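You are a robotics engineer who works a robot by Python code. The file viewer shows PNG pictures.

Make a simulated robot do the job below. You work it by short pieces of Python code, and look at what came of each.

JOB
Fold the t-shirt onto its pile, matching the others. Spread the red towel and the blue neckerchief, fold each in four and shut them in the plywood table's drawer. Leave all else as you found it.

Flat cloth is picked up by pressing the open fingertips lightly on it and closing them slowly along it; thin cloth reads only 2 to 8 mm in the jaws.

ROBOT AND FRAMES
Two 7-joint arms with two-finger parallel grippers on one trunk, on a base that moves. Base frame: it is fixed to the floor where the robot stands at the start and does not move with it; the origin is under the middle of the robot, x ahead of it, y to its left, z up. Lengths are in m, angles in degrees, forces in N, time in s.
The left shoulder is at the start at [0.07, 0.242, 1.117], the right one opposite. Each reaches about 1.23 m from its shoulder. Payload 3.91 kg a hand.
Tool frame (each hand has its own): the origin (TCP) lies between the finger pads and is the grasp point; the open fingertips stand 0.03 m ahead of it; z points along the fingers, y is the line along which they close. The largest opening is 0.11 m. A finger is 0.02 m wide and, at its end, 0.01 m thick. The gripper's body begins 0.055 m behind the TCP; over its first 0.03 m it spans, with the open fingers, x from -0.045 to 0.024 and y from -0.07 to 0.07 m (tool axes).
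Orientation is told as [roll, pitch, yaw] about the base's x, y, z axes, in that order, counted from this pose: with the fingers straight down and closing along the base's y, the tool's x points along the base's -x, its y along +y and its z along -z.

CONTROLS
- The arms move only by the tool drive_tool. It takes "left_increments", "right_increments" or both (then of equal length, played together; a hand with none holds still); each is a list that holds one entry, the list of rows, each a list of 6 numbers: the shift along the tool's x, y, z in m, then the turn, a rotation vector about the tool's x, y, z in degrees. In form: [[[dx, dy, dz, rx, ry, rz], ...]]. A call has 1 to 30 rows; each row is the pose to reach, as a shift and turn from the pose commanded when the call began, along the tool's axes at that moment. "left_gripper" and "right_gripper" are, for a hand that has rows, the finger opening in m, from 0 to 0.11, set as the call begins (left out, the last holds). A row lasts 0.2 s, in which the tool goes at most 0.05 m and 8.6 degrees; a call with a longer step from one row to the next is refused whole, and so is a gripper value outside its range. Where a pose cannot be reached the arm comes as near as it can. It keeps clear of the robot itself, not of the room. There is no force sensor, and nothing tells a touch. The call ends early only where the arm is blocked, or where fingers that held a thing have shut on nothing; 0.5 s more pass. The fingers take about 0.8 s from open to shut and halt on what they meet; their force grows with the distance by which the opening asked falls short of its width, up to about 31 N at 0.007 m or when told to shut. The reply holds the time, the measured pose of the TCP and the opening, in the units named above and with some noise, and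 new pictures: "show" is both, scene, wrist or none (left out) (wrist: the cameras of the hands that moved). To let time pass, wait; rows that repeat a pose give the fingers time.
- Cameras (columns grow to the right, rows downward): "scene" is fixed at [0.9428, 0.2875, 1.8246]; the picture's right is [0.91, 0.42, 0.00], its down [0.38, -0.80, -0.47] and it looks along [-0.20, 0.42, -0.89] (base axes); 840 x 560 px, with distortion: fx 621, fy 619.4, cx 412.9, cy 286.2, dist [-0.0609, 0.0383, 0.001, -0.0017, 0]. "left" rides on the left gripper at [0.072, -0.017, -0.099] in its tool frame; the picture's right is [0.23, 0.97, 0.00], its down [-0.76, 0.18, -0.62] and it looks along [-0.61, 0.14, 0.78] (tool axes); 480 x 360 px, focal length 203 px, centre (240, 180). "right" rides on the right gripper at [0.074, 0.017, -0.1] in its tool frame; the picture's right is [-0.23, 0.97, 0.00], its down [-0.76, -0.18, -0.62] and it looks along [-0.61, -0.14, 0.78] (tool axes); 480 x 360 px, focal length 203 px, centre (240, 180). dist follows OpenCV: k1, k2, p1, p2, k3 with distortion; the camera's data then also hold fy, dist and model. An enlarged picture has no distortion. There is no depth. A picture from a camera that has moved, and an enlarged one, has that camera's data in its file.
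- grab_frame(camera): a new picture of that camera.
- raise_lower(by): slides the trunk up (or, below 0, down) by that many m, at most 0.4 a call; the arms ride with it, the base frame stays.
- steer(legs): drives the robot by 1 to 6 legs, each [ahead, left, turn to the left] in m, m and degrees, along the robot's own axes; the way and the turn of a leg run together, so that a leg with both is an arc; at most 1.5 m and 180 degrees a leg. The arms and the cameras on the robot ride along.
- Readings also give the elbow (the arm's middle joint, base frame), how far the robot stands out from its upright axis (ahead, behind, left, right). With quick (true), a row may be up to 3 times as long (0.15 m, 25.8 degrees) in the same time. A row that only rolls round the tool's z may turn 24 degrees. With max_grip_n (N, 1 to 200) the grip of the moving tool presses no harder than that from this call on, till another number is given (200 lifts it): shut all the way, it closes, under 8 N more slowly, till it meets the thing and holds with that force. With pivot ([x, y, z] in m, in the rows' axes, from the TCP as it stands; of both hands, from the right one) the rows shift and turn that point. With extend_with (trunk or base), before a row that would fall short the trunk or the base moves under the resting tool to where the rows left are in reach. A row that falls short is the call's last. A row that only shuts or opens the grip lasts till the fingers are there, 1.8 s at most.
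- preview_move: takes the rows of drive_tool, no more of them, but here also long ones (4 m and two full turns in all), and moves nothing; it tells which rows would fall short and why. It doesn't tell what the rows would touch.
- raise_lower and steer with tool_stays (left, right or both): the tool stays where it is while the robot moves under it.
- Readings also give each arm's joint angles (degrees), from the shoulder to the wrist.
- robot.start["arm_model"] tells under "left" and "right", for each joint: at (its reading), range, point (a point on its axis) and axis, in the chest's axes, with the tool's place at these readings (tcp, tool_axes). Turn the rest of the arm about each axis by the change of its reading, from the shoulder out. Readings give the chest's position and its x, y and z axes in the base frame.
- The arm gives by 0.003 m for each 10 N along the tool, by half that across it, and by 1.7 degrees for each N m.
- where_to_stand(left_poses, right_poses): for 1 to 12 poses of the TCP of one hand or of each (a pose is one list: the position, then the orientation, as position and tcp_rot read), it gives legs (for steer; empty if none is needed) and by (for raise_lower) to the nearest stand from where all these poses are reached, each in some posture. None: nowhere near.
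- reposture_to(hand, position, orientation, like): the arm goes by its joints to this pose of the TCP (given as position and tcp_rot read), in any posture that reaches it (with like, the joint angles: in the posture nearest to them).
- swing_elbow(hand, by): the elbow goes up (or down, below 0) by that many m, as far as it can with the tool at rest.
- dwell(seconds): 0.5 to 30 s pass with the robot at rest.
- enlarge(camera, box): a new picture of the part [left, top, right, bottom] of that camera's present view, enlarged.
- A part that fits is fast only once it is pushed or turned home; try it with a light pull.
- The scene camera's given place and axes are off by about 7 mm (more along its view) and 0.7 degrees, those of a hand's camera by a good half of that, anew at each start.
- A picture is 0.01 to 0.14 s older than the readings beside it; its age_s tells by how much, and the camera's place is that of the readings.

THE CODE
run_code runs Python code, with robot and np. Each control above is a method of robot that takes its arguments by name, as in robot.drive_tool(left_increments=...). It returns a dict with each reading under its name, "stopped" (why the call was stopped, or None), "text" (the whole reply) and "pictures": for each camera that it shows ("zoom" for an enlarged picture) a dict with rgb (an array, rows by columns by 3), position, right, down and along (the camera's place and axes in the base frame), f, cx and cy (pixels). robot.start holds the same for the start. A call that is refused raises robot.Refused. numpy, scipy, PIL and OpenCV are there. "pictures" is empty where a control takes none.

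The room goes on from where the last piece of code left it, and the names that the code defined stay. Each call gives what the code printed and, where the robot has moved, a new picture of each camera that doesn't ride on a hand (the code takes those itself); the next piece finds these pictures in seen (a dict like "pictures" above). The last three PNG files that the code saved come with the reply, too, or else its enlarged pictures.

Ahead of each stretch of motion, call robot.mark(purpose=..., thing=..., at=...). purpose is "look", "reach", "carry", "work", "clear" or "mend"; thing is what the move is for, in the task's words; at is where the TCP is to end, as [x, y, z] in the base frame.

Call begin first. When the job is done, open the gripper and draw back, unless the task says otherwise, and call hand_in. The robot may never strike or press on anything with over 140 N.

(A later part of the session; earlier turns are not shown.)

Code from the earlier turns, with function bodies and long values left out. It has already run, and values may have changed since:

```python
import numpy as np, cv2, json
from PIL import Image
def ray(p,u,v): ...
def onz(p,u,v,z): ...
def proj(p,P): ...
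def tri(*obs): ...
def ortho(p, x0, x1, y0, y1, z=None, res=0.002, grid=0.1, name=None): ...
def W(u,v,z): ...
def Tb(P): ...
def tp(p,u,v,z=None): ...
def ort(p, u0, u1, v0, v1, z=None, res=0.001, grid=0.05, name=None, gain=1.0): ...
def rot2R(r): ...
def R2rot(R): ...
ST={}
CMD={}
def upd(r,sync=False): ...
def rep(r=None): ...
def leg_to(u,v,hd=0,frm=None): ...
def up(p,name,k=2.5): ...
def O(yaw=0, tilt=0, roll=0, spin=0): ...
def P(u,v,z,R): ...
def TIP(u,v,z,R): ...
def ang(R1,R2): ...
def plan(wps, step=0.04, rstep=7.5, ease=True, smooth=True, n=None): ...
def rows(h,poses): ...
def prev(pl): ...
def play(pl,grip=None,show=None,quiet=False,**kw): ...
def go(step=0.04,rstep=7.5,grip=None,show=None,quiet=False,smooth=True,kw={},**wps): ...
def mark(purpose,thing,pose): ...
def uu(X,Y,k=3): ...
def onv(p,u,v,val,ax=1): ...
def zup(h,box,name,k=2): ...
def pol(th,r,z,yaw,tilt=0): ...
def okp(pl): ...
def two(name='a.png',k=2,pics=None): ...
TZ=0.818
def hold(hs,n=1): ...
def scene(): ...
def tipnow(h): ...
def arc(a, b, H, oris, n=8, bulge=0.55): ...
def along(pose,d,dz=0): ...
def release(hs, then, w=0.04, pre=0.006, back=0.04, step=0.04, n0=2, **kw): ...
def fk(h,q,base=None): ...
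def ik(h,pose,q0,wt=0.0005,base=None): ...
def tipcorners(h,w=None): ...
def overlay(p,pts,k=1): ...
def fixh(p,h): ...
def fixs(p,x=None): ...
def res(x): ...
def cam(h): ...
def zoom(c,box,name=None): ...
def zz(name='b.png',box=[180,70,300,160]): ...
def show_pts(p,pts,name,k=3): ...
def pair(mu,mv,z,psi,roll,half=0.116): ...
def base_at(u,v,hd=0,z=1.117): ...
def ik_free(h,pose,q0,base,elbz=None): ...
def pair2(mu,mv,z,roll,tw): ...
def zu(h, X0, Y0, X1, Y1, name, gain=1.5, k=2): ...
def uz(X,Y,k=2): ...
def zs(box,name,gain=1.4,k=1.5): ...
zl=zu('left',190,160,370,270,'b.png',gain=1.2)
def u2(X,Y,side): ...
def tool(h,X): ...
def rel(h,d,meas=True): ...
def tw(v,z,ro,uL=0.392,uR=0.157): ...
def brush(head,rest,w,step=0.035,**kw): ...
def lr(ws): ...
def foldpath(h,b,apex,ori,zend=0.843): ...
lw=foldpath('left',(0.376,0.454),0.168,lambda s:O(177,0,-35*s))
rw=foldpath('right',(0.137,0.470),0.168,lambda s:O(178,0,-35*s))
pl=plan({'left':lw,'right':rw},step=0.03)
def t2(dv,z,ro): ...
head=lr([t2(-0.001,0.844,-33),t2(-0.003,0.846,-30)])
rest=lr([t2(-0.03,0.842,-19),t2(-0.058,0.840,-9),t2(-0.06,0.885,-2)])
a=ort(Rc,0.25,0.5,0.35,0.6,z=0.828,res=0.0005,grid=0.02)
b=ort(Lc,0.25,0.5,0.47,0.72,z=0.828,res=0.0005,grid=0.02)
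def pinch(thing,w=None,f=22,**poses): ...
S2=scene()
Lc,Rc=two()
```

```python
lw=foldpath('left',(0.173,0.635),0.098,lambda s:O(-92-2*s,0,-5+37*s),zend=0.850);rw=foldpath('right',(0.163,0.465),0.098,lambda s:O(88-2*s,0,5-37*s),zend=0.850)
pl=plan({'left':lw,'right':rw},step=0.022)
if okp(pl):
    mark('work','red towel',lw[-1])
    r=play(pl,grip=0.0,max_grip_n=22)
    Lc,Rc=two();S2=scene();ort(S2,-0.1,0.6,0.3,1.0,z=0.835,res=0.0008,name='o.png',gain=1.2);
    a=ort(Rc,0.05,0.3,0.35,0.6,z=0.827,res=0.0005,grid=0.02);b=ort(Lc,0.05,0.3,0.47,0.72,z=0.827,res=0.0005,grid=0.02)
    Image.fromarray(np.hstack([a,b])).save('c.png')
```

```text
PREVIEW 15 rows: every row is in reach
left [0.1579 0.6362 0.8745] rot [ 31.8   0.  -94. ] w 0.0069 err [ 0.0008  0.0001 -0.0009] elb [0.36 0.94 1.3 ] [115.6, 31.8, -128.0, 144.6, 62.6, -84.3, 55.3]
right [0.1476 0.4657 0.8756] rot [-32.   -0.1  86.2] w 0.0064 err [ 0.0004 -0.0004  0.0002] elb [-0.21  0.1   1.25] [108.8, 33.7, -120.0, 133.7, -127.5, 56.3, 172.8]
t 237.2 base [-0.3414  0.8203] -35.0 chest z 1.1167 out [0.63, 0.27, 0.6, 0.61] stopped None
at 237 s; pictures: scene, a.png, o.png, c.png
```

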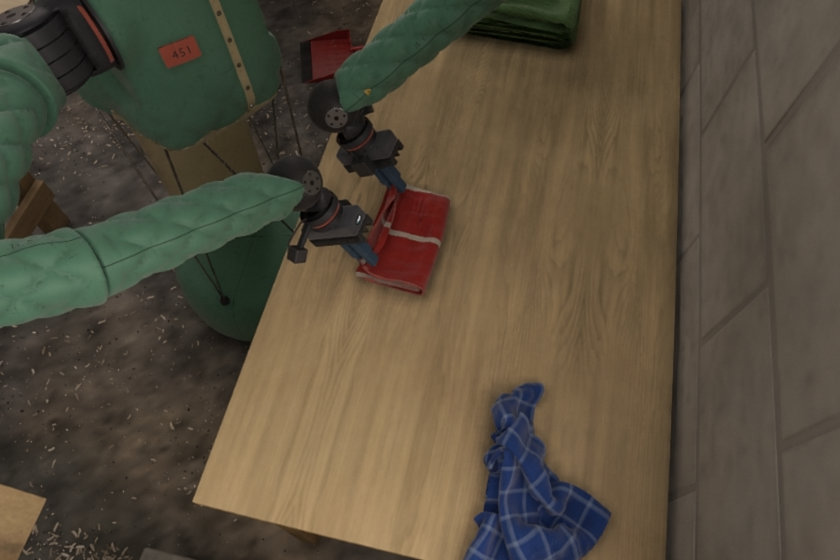

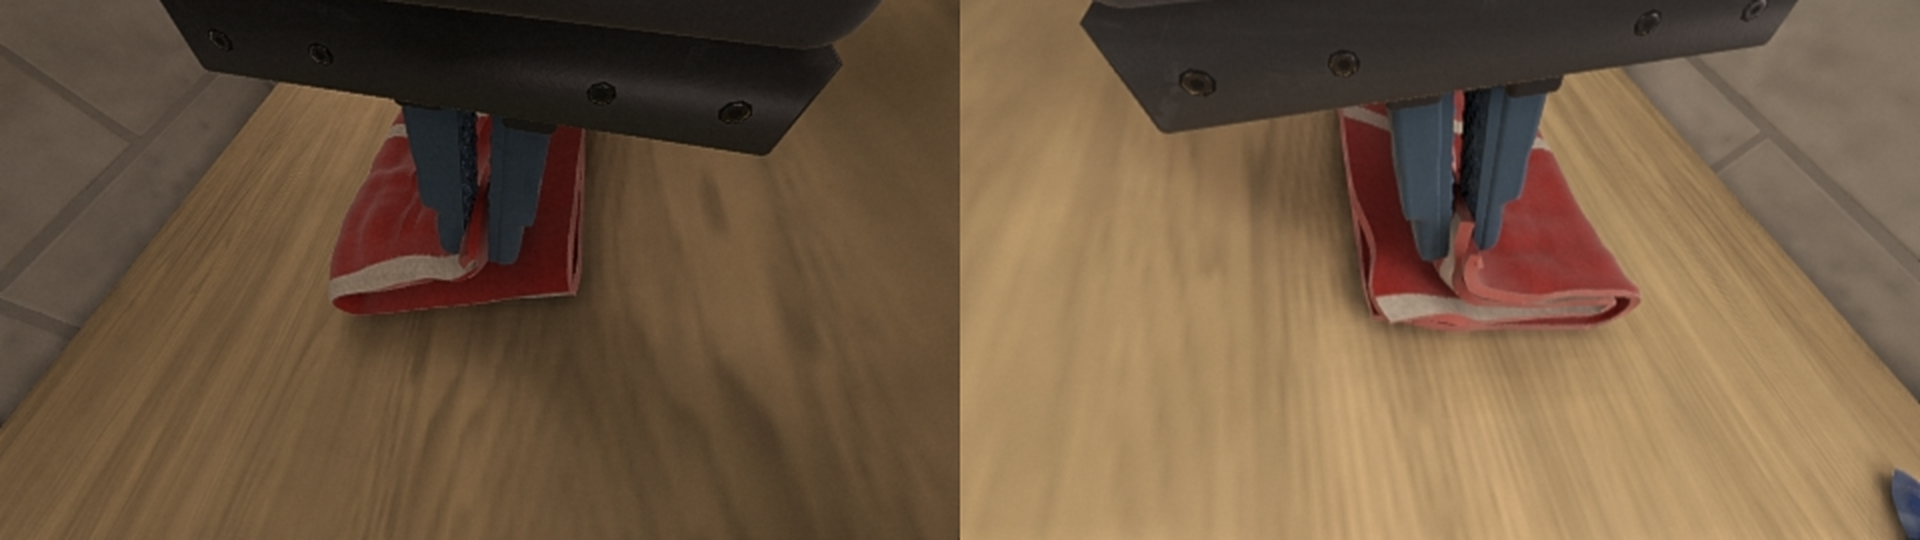

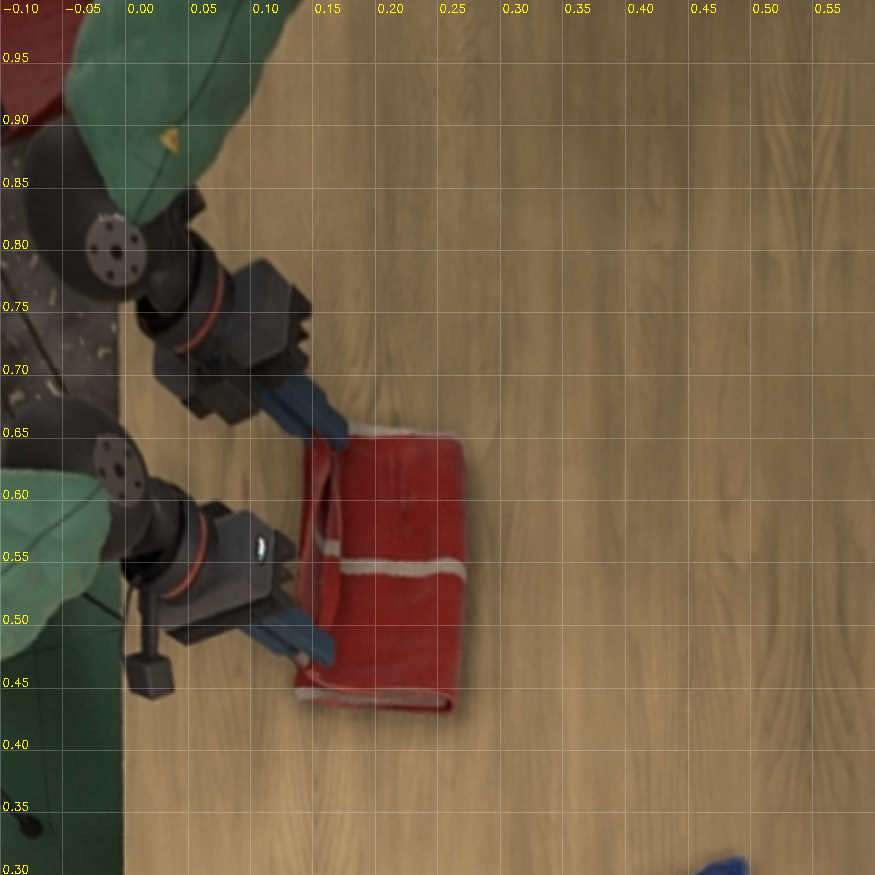

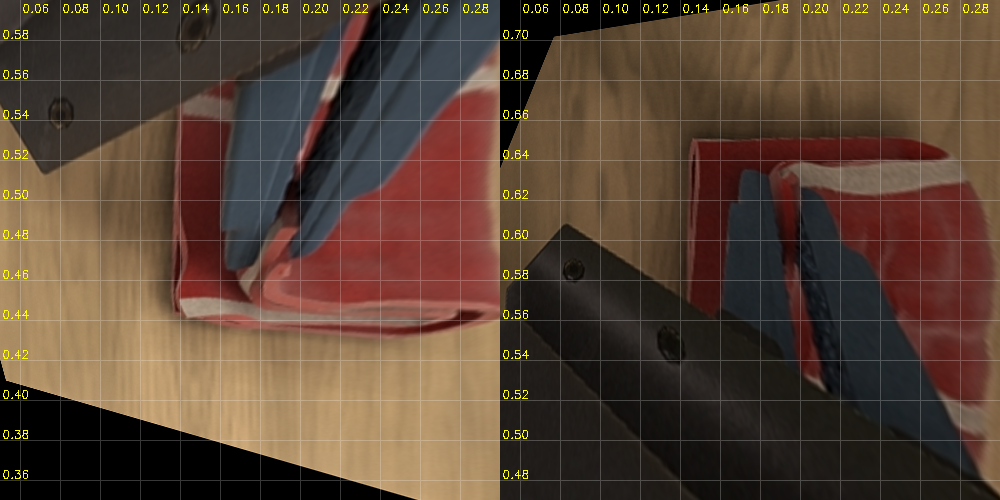

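```python
def t2(du,z,ro): return TIP(0.173+du,0.635,z,O(-94,0,ro)),TIP(0.163+du,0.465,z,O(86,0,-ro))
head=lr([t2(-0.001,0.851,29),t2(-0.003,0.853,26)])
rest=lr([t2(-0.03,0.851,15),t2(-0.056,0.850,6),t2(-0.05,0.895,0)])
rest['left']+=[TIP(0.19,0.56,0.905,O(-135)),TIP(0.203,0.515,0.875,O(-178))]
rest['right']+=[TIP(0.08,0.40,0.96,O(100)),TIP(0.0,0.33,1.02,O(110))]
mark('clear','red towel',rest['left'][-1])
r=brush(head,rest,{'left':0.036,'right':0.036},step=0.042)
Lc,Rc=two();S2=scene();ort(S2,-0.1,0.6,0.1,0.8,z=0.835,res=0.0008,name='o.png',gain=1.2);
```

```text
PREVIEW 18 rows: every row is in reach
left [0.2034 0.5153 0.9049] rot [  -0.2   -0.1 -177.8] w 0.0358 err [ 0.0004  0.0003 -0.0001] elb [0.38 0.96 1.25] [108.9, 35.8, -113.5, 122.2, 96.6, -71.8, -60.5]
right [-0.0007  0.3293  1.0503] rot [ -0.1  -0.1 109.9] w 0.0356 err [-0.0007 -0.0007  0.0003] elb [-0.43  0.07  1.29] [123.2, 55.1, -110.7, 131.5, -71.9, 83.2, 107.0]
t 242.0 base [-0.3414  0.8203] -35.0 chest z 1.1168 out [0.69, 0.27, 0.62, 0.76] stopped None
at 242 s; pictures: scene, a.png, o.png
```

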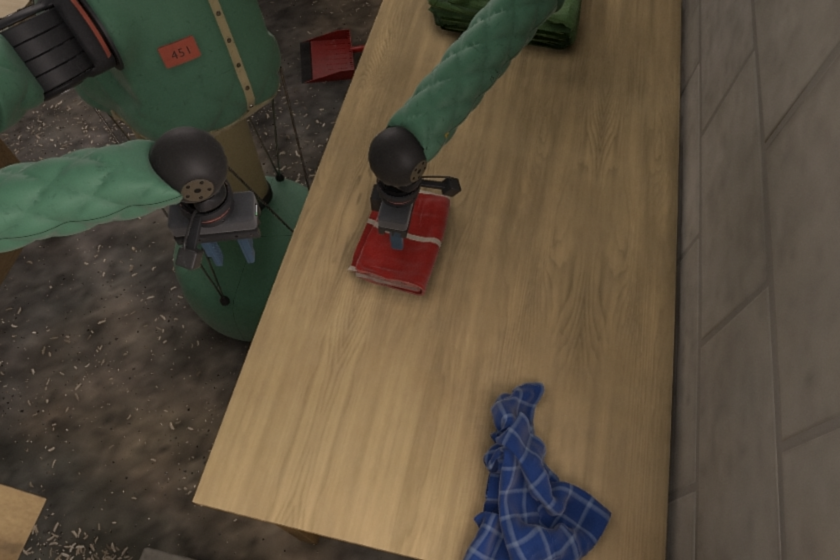

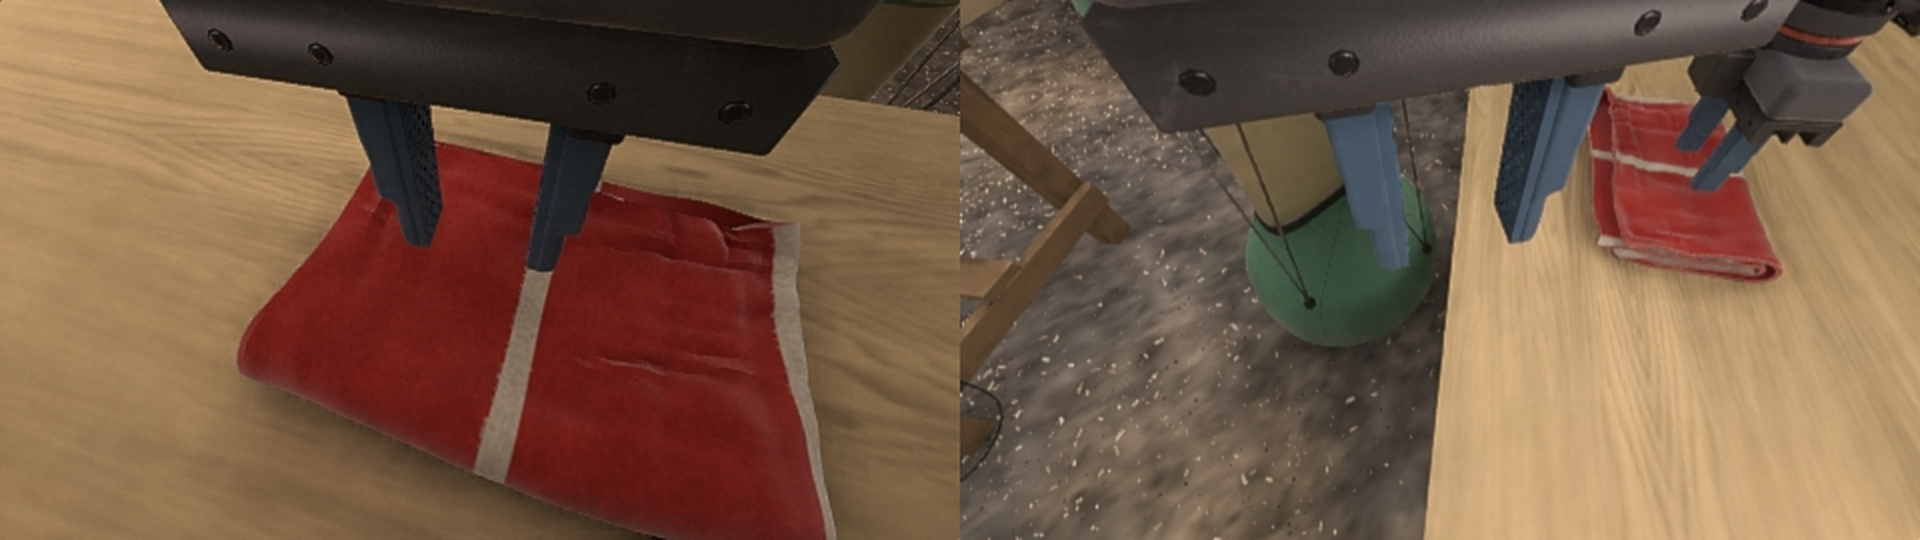

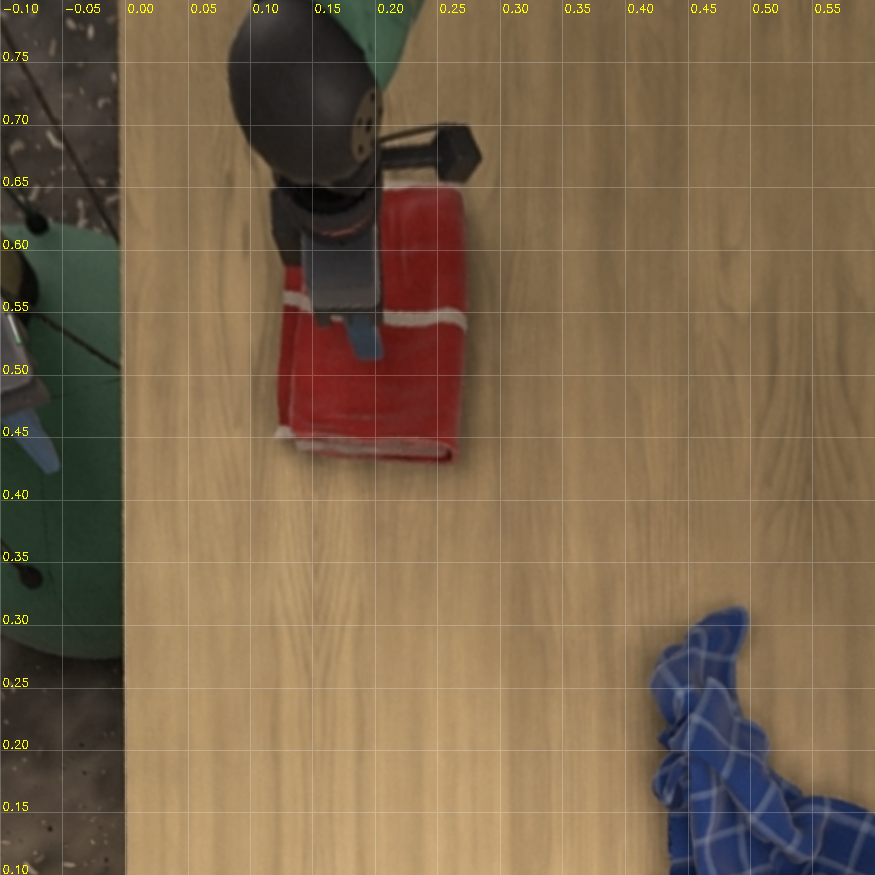

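```python
mark('reach','red towel',TIP(0.203,0.505,0.831,O(-178)))
r=go(step=0.02,left=[TIP(0.203,0.505,0.831,O(-178))])
e=Tb(ST['left_position'])[2]-Tb(CMD['left'][0])[2]
if e<0.005:
    mark('carry','red towel',TIP(0.198,0.245,0.831,O(-178)))
    r=go(step=0.03,left=[TIP(0.198,0.245,0.831,O(-178))])
Lc,Rc=two();S2=scene();ort(S2,-0.1,0.75,-0.05,0.7,z=0.835,res=0.0008,name='o.png',gain=1.2);
```

```text
left [0.2034 0.5058 0.8629] rot [  -0.2    0.  -177.8] w 0.0358 err [0.0004 0.0008 0.0019] elb [0.38 0.94 1.23] [106.0, 34.1, -115.3, 120.8, 93.2, -69.6, -59.6]
right [-0.001   0.3304  1.0504] rot [ -0.2  -0.1 109.9] w 0.0356 err [-0.001   0.0004  0.0004] elb [-0.43  0.07  1.29] [123.2, 55.1, -110.7, 131.6, -71.9, 83.1, 107.2]
t 243.2 base [-0.3414  0.8203] -35.0 chest z 1.117 out [0.7, 0.27, 0.61, 0.76] stopped None
left [0.199  0.2454 0.8631] rot [  -0.4    0.  -177.8] w 0.0358 err [0.001  0.0004 0.0021] elb [0.32 0.72 1.2 ] [100.0, 9.5, -109.1, 87.9, 100.7, -73.2, -67.6]
right [-0.0008  0.3301  1.0502] rot [ -0.1  -0.1 109.9] w 0.0356 err [-0.0008  0.0001  0.0002] elb [-0.43  0.07  1.3 ] [123.9, 54.6, -111.4, 131.6, -71.6, 82.7, 107.2]
t 245.6 base [-0.3414  0.8203] -35.0 chest z 1.1163 out [0.84, 0.27, 0.38, 0.76] stopped None
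at 246 s; pictures: scene, a.png, o.png
```

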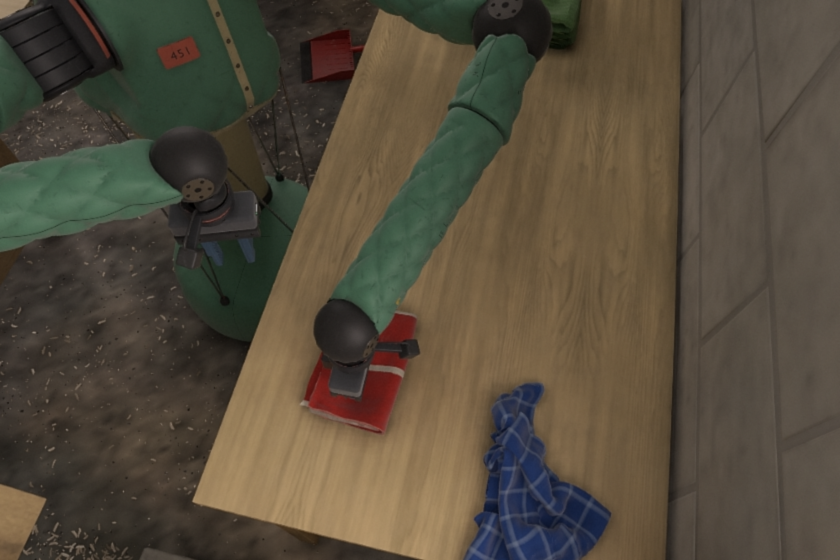

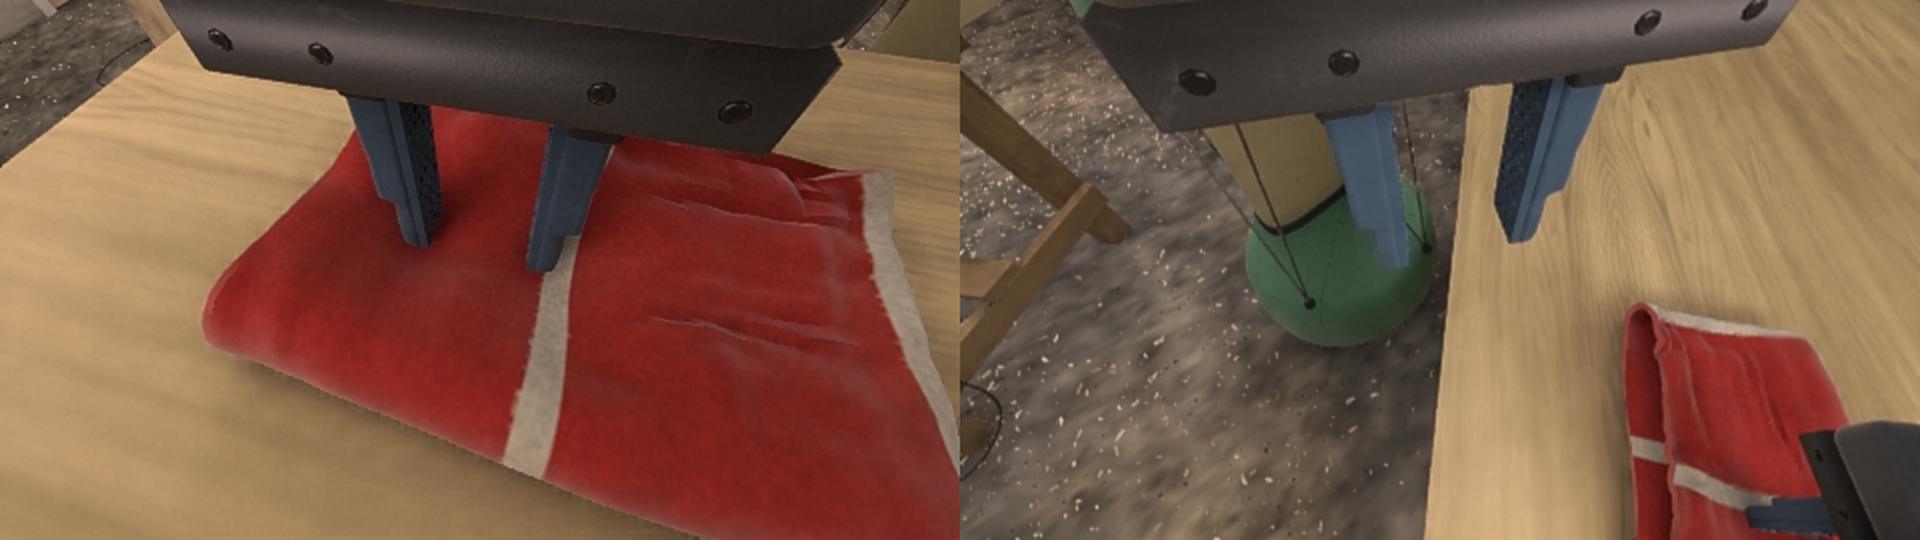

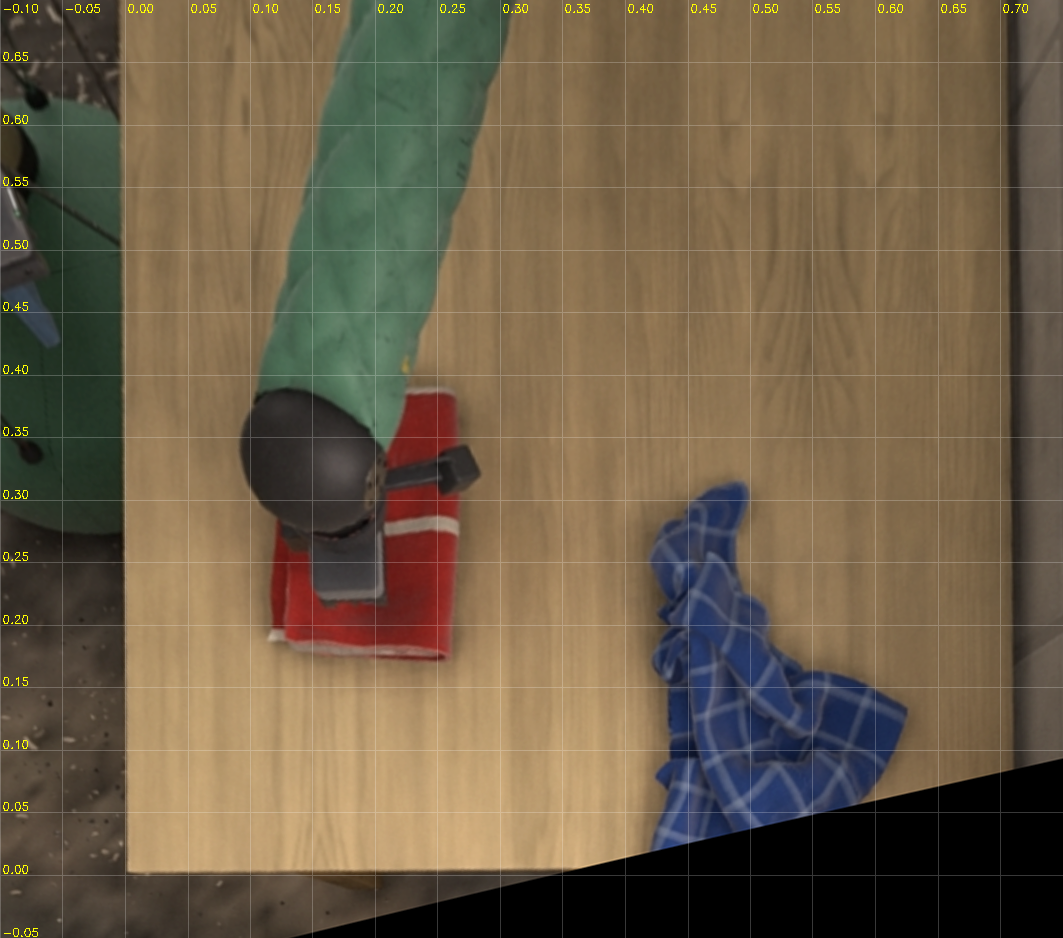

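```python
rep()
p=scene()
from PIL import Image
Image.fromarray(p['rgb']).resize((1680,1120),Image.LANCZOS).save('sc.png')
```

```text
left [0.199  0.2454 0.8631] rot [  -0.4    0.  -177.8] w 0.0358 err [0.001  0.0004 0.0021] elb [0.32 0.72 1.2 ] [100.0, 9.5, -109.1, 87.9, 100.7, -73.2, -67.6]
right [-0.0008  0.3301  1.0502] rot [ -0.1  -0.1 109.9] w 0.0356 err [-0.0008  0.0001  0.0002] elb [-0.43  0.07  1.3 ] [123.9, 54.6, -111.4, 131.6, -71.6, 82.7, 107.2]
t 245.6 base [-0.3414  0.8203] -35.0 chest z 1.1163 out [0.84, 0.27, 0.38, 0.76] stopped None
at 246 s; pictures: sc.png
```

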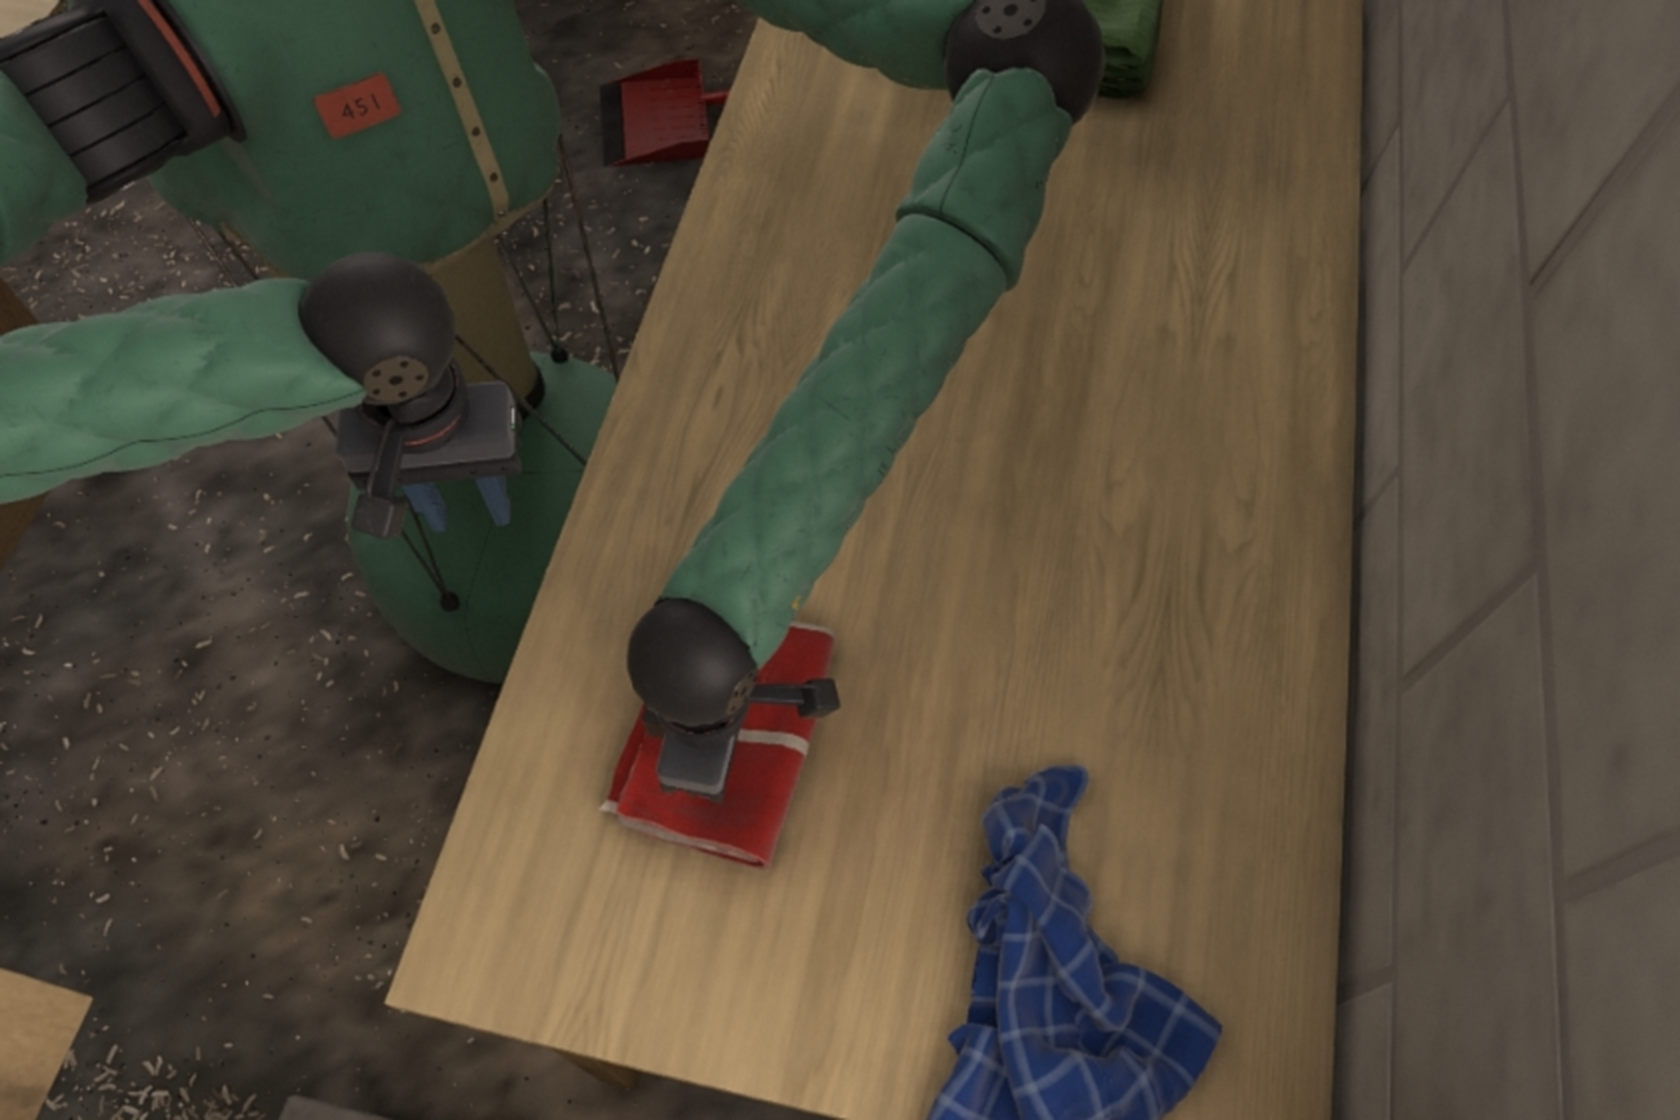

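```python
pz=zs([430,360,630,560],'z1.png',gain=1.6,k=1.5)
print(pz['rgb'].shape)
pics=two()
print(type(pics))
```

```text
(564, 840, 3)
<class 'list'>
at 246 s; pictures: z1.png, a.png
```

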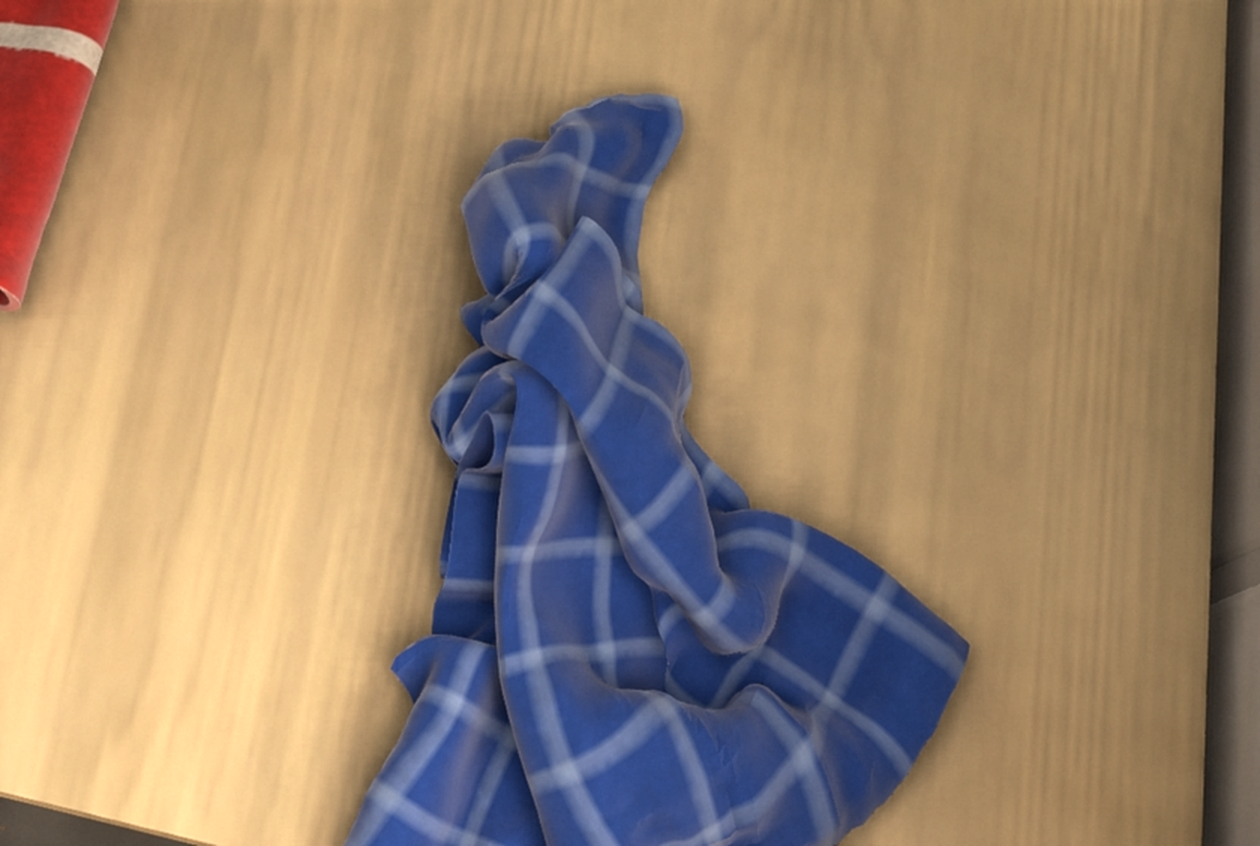

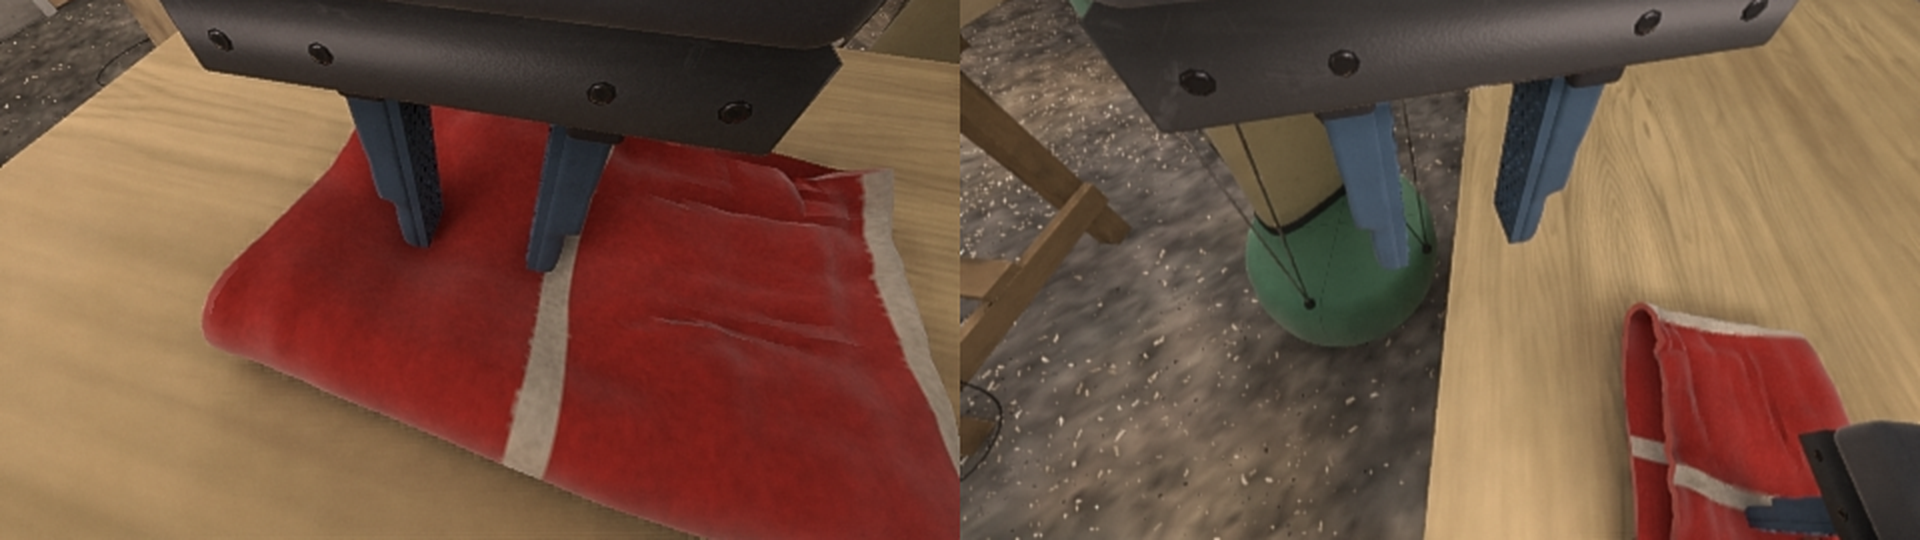

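```python
up=TIP(0.205,0.247,0.885,O(-176))
mid=TIP(0.32,0.26,0.96,O(-130))
pre=TIP(0.475,0.265,0.965,O(-75))
pl=plan({'left':[up,mid,pre]},step=0.04)
print(okp(pl))
mark('reach','blue neckerchief',pre)
play(pl)
pL1=cam('left'); pS1=scene()
Image.fromarray(pL1['rgb'][::-1,::-1]).resize((1440,1080),Image.LANCZOS).save('l.png')
```

```text
PREVIEW 16 rows: every row is in reach
True
left [0.4756 0.2651 0.9947] rot [ -0.2  -0.2 -74.8] w 0.0358 err [ 0.0006  0.0001 -0.0003] elb [0.33 0.75 1.26] [106.7, 13.0, -113.9, 61.1, 114.1, -80.5, 3.1]
right [-0.0007  0.33    1.0501] rot [ -0.1  -0.1 109.9] w 0.0356 err [-0.0007 -0.      0.0001] elb [-0.43  0.07  1.3 ] [124.0, 54.8, -111.4, 131.8, -71.6, 82.7, 107.3]
t 249.3 base [-0.3414  0.8203] -35.0 chest z 1.1166 out [1.05, 0.27, 0.43, 0.76] stopped None
at 249 s; pictures: scene, l.png
```

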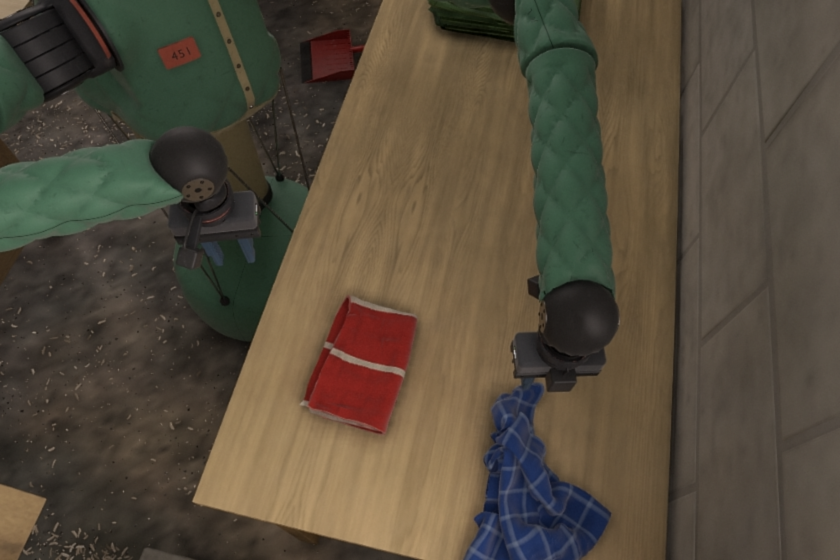

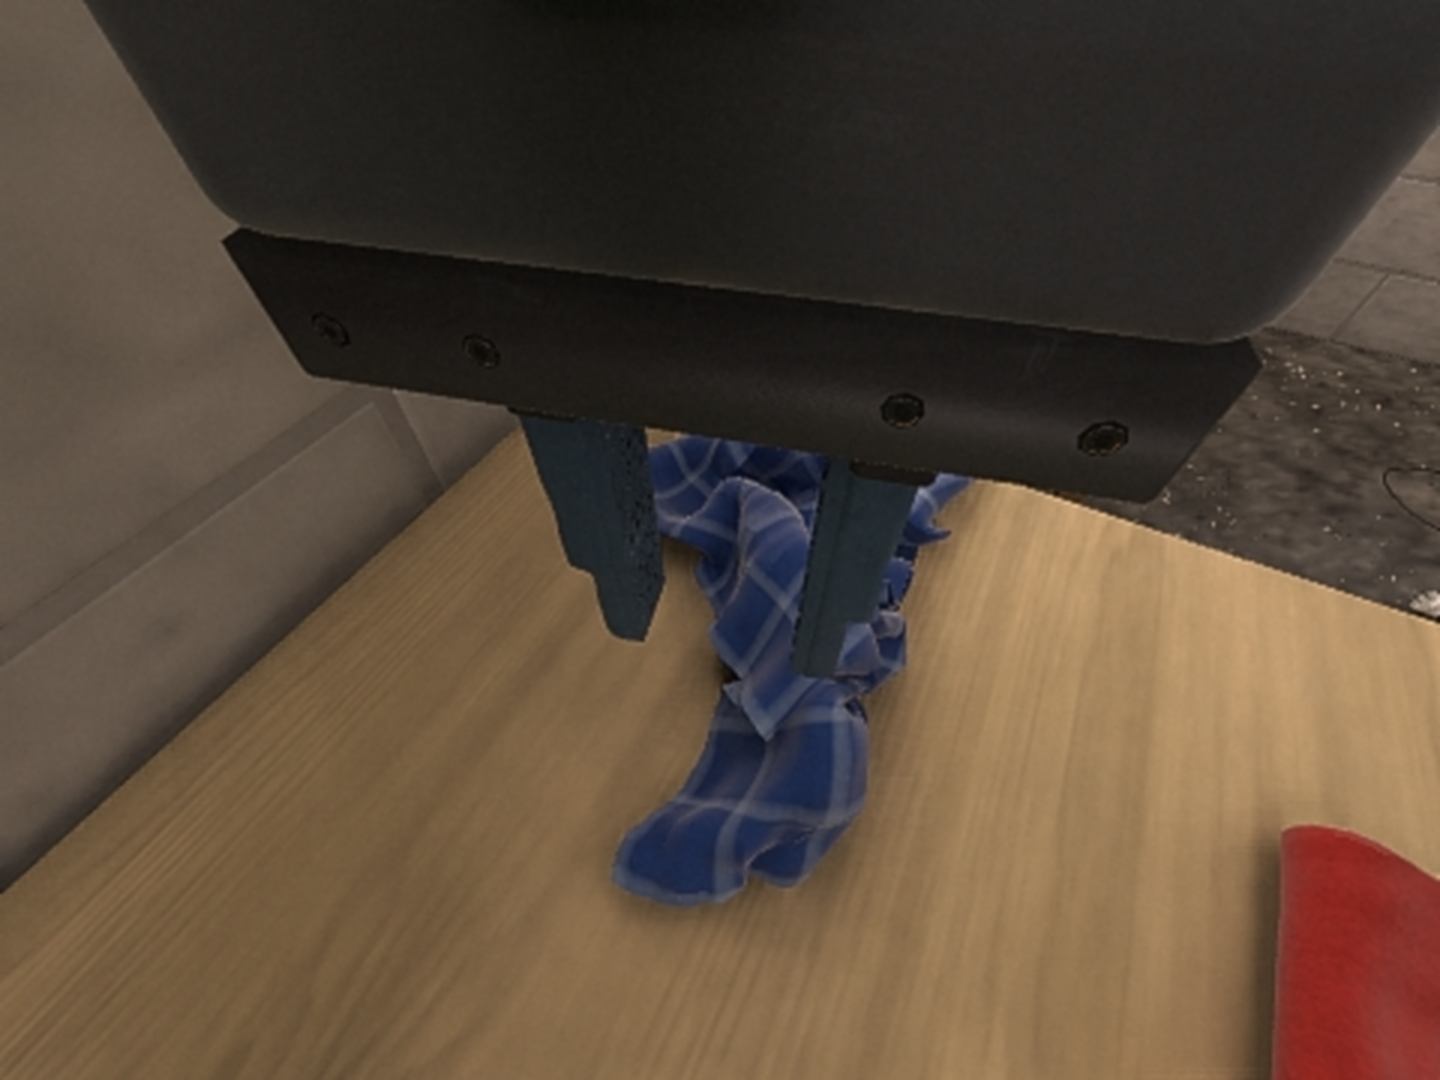

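```python
zl=zu('left',400,280,680,490,'z1.png',gain=1.8)
zl2=zu('left',430,400,630,550,'z2.png',gain=1.8)
pz2=zs([480,385,560,465],'z3.png',gain=1.7,k=1.5)
print(zl['rgb'].shape, zl2['rgb'].shape, pz2['rgb'].shape)
```

```text
Traceback (most recent call last):
  File "code89", line 1, in <module>
    zl=zu('left',400,280,680,490,'z1.png',gain=1.8)
  File "code51", line 4, in zu
    p=zoom(h,[480-X1,360-Y1,480-X0,360-Y0]);im=Image.fromarray(np.clip(np.rot90(p['rgb'],2)*gain,0,255).astype(np.uint8));im.resize((im.width*k,im.height*k),Image.LANCZOS).save(name);return p
  File "code32", line 33, in zoom
    p=robot.enlarge(camera=c,box=[int(b) for b in box])['pictures']['zoom']
      ~~~~~~~~~~~~~^^^^^^^^^^^^^^^^^^^^^^^^^^^^^^^^^^^^
Refused: -200 is not a number from 0 to 480
at 249 s; pictures: none, as the robot has not moved
```

```python
zl=zu('left',200,140,340,245,'z1.png',gain=1.8)
zl2=zu('left',215,200,315,275,'z2.png',gain=1.8)
pz2=zs([480,385,560,465],'z3.png',gain=1.7,k=1.5)
print(zl['rgb'].shape, zl2['rgb'].shape, pz2['rgb'].shape)
```

```text
(360, 480, 3) (360, 480, 3) (564, 840, 3)
at 249 s; pictures: z1.png, z2.png, z3.png
```

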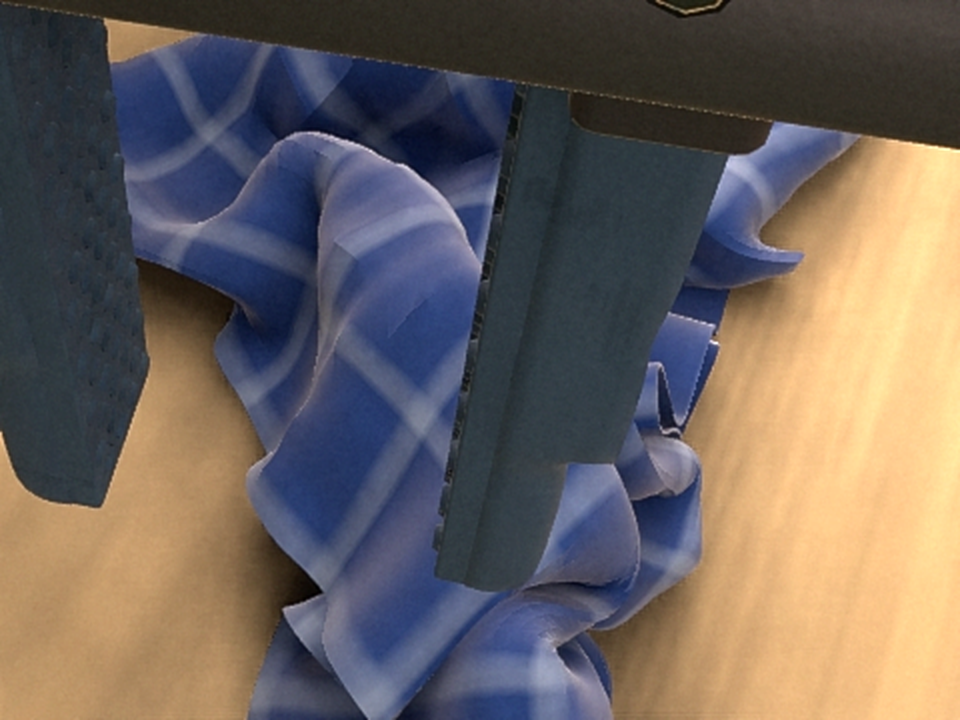

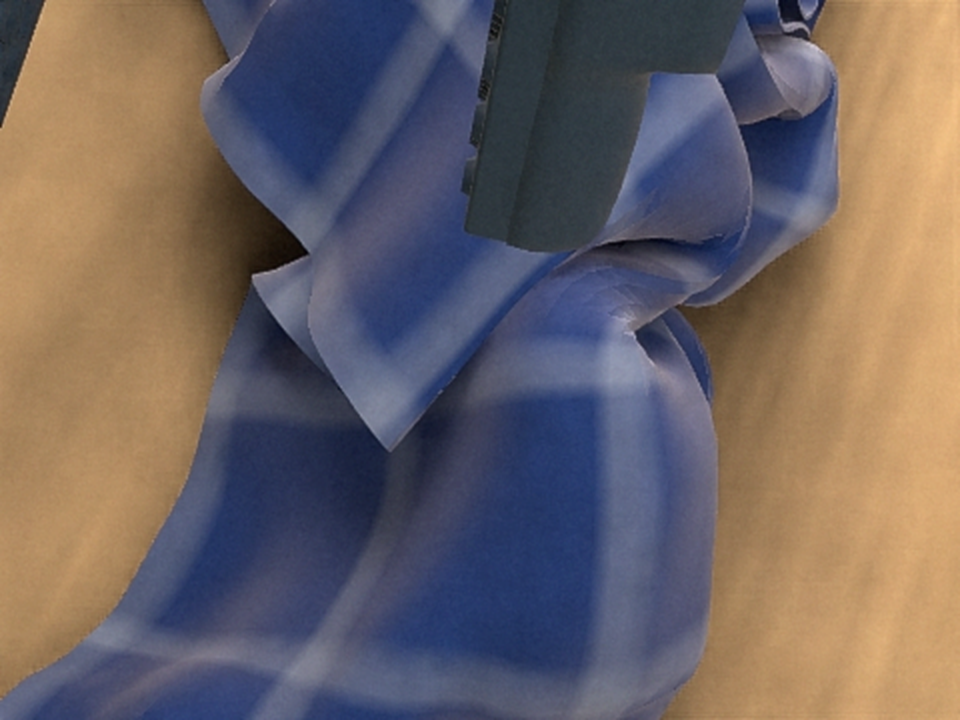

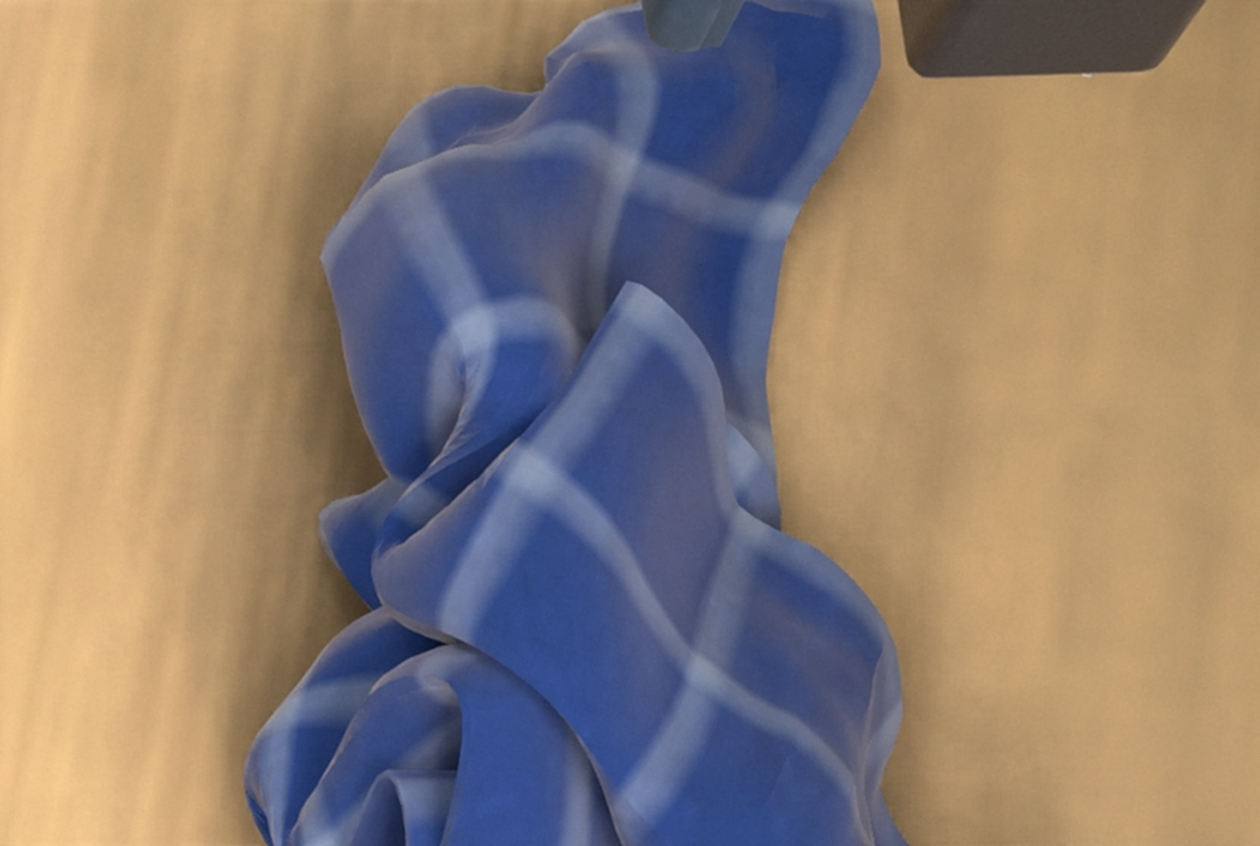

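```python
def T2(zl_,a_,zs_,b_,k=1.5):
    r=tri((zl_,)+tuple(uz(*a_)),(zs_,b_[0]/k,b_[1]/k)); return r
for nm,zl_,a_,b_ in [('corner',zl2,(390,450),(632,283)),('x11',zl2,(452,15),(700,675)),('e10',zl2,(312,245),(742,520)),('under stripe edge',zl2,(95,632),(790,215)),('under x',zl2,(335,655),(625,160)),('tip2',zl2,(253,275),(745,432)),('nosex',zl2,(630,365),(470,335))]:
    print(nm,T2(zl_,a_,pz2,b_))
print('side corner',T2(zl,(803,257),pz,(392,665)))
print('ridge',T2(zl,(315,135),pz,(740,655)))
print('far',tp(pz,968/1.5,648/1.5,0.822))
```

```text
corner (array([0.9703, 0.6199, 0.862 ]), [0.0002, 0.0002])
x11 (array([1.0002, 0.5681, 0.8654]), [0.0003, 0.0003])
e10 (array([0.999 , 0.5987, 0.8447]), [0.0003, 0.0003])
under stripe edge (array([0.9901, 0.6524, 0.8289]), [0.0005, 0.0005])
under x (array([0.9622, 0.6403, 0.8538]), [0.0002, 0.0002])
tip2 (array([0.9968, 0.6097, 0.8535]), [0.0031, 0.0031])
nosex (array([0.9521, 0.5979, 0.8746]), [0.0013, 0.0013])
side corner (array([0.9695, 0.4461, 0.8249]), [0.0019, 0.0019])
ridge (array([1.0804, 0.5018, 0.8371]), [0.0014, 0.0014])
far [0.6296 0.1347 0.822 ]
at 249 s; pictures: none, as the robot has not moved
```

```python
def T2(zl_,a_,zs_,b_,k=1.5):
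    r=tri((zl_,)+tuple(uz(*a_)),(zs_,b_[0]/k,b_[1]/k)); return np.round(Tb(r[0]),4),r[1]
for nm,zl_,a_,b_ in [('corner',zl2,(390,450),(632,283)),('x11',zl2,(452,15),(700,675)),('e10',zl2,(312,245),(742,520)),('e20',zl2,(205,100),(885,640)),('under stripe edge',zl2,(95,632),(790,215)),('under x',zl2,(335,655),(625,160)),('under x2',zl2,(400,400),(600,290)),('tip2',zl2,(253,275),(745,432)),('nosex',zl2,(630,365),(470,335)),('nose l',zl2,(690,690),(400,180)),('flap left',zl2,(745,215),(378,570))]:
    print(nm,T2(zl_,a_,pz2,b_))
print('side corner',T2(zl,(803,257),pz,(392,665)))
print('ridge',T2(zl,(315,135),pz,(740,655)))
pz4=zs([500,455,625,560],'z3.png',gain=1.7,k=1.5)
pz5=zs([455,460,535,560],'z2.png',gain=1.7,k=1.5)
```

```text
corner (array([0.4645, 0.2493, 0.862 ]), [0.0002, 0.0002])
x11 (array([0.4828, 0.1924, 0.8654]), [0.0003, 0.0003])
e10 (array([0.488 , 0.2226, 0.8447]), [0.0003, 0.0003])
e20 (array([0.5118, 0.2097, 0.8445]), [0.0005, 0.0005])
under stripe edge (array([0.4907, 0.2769, 0.8289]), [0.0005, 0.0005])
under x (array([0.4609, 0.271 , 0.8538]), [0.0002, 0.0002])
under x2 (array([0.4624, 0.2455, 0.8677]), [0.0033, 0.0033])
tip2 (array([0.4883, 0.2338, 0.8535]), [0.0031, 0.0031])
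nosex (array([0.442 , 0.2317, 0.8746]), [0.0013, 0.0013])
nose l (array([0.4256, 0.2574, 0.8623]), [0.0018, 0.0018])
flap left (array([0.4361, 0.1983, 0.859 ]), [0.0017, 0.0017])
side corner (array([0.427 , 0.0796, 0.8249]), [0.0019, 0.0019])
ridge (array([0.5472, 0.1106, 0.8371]), [0.0014, 0.0014])
at 249 s; pictures: z3.png, z2.png
```

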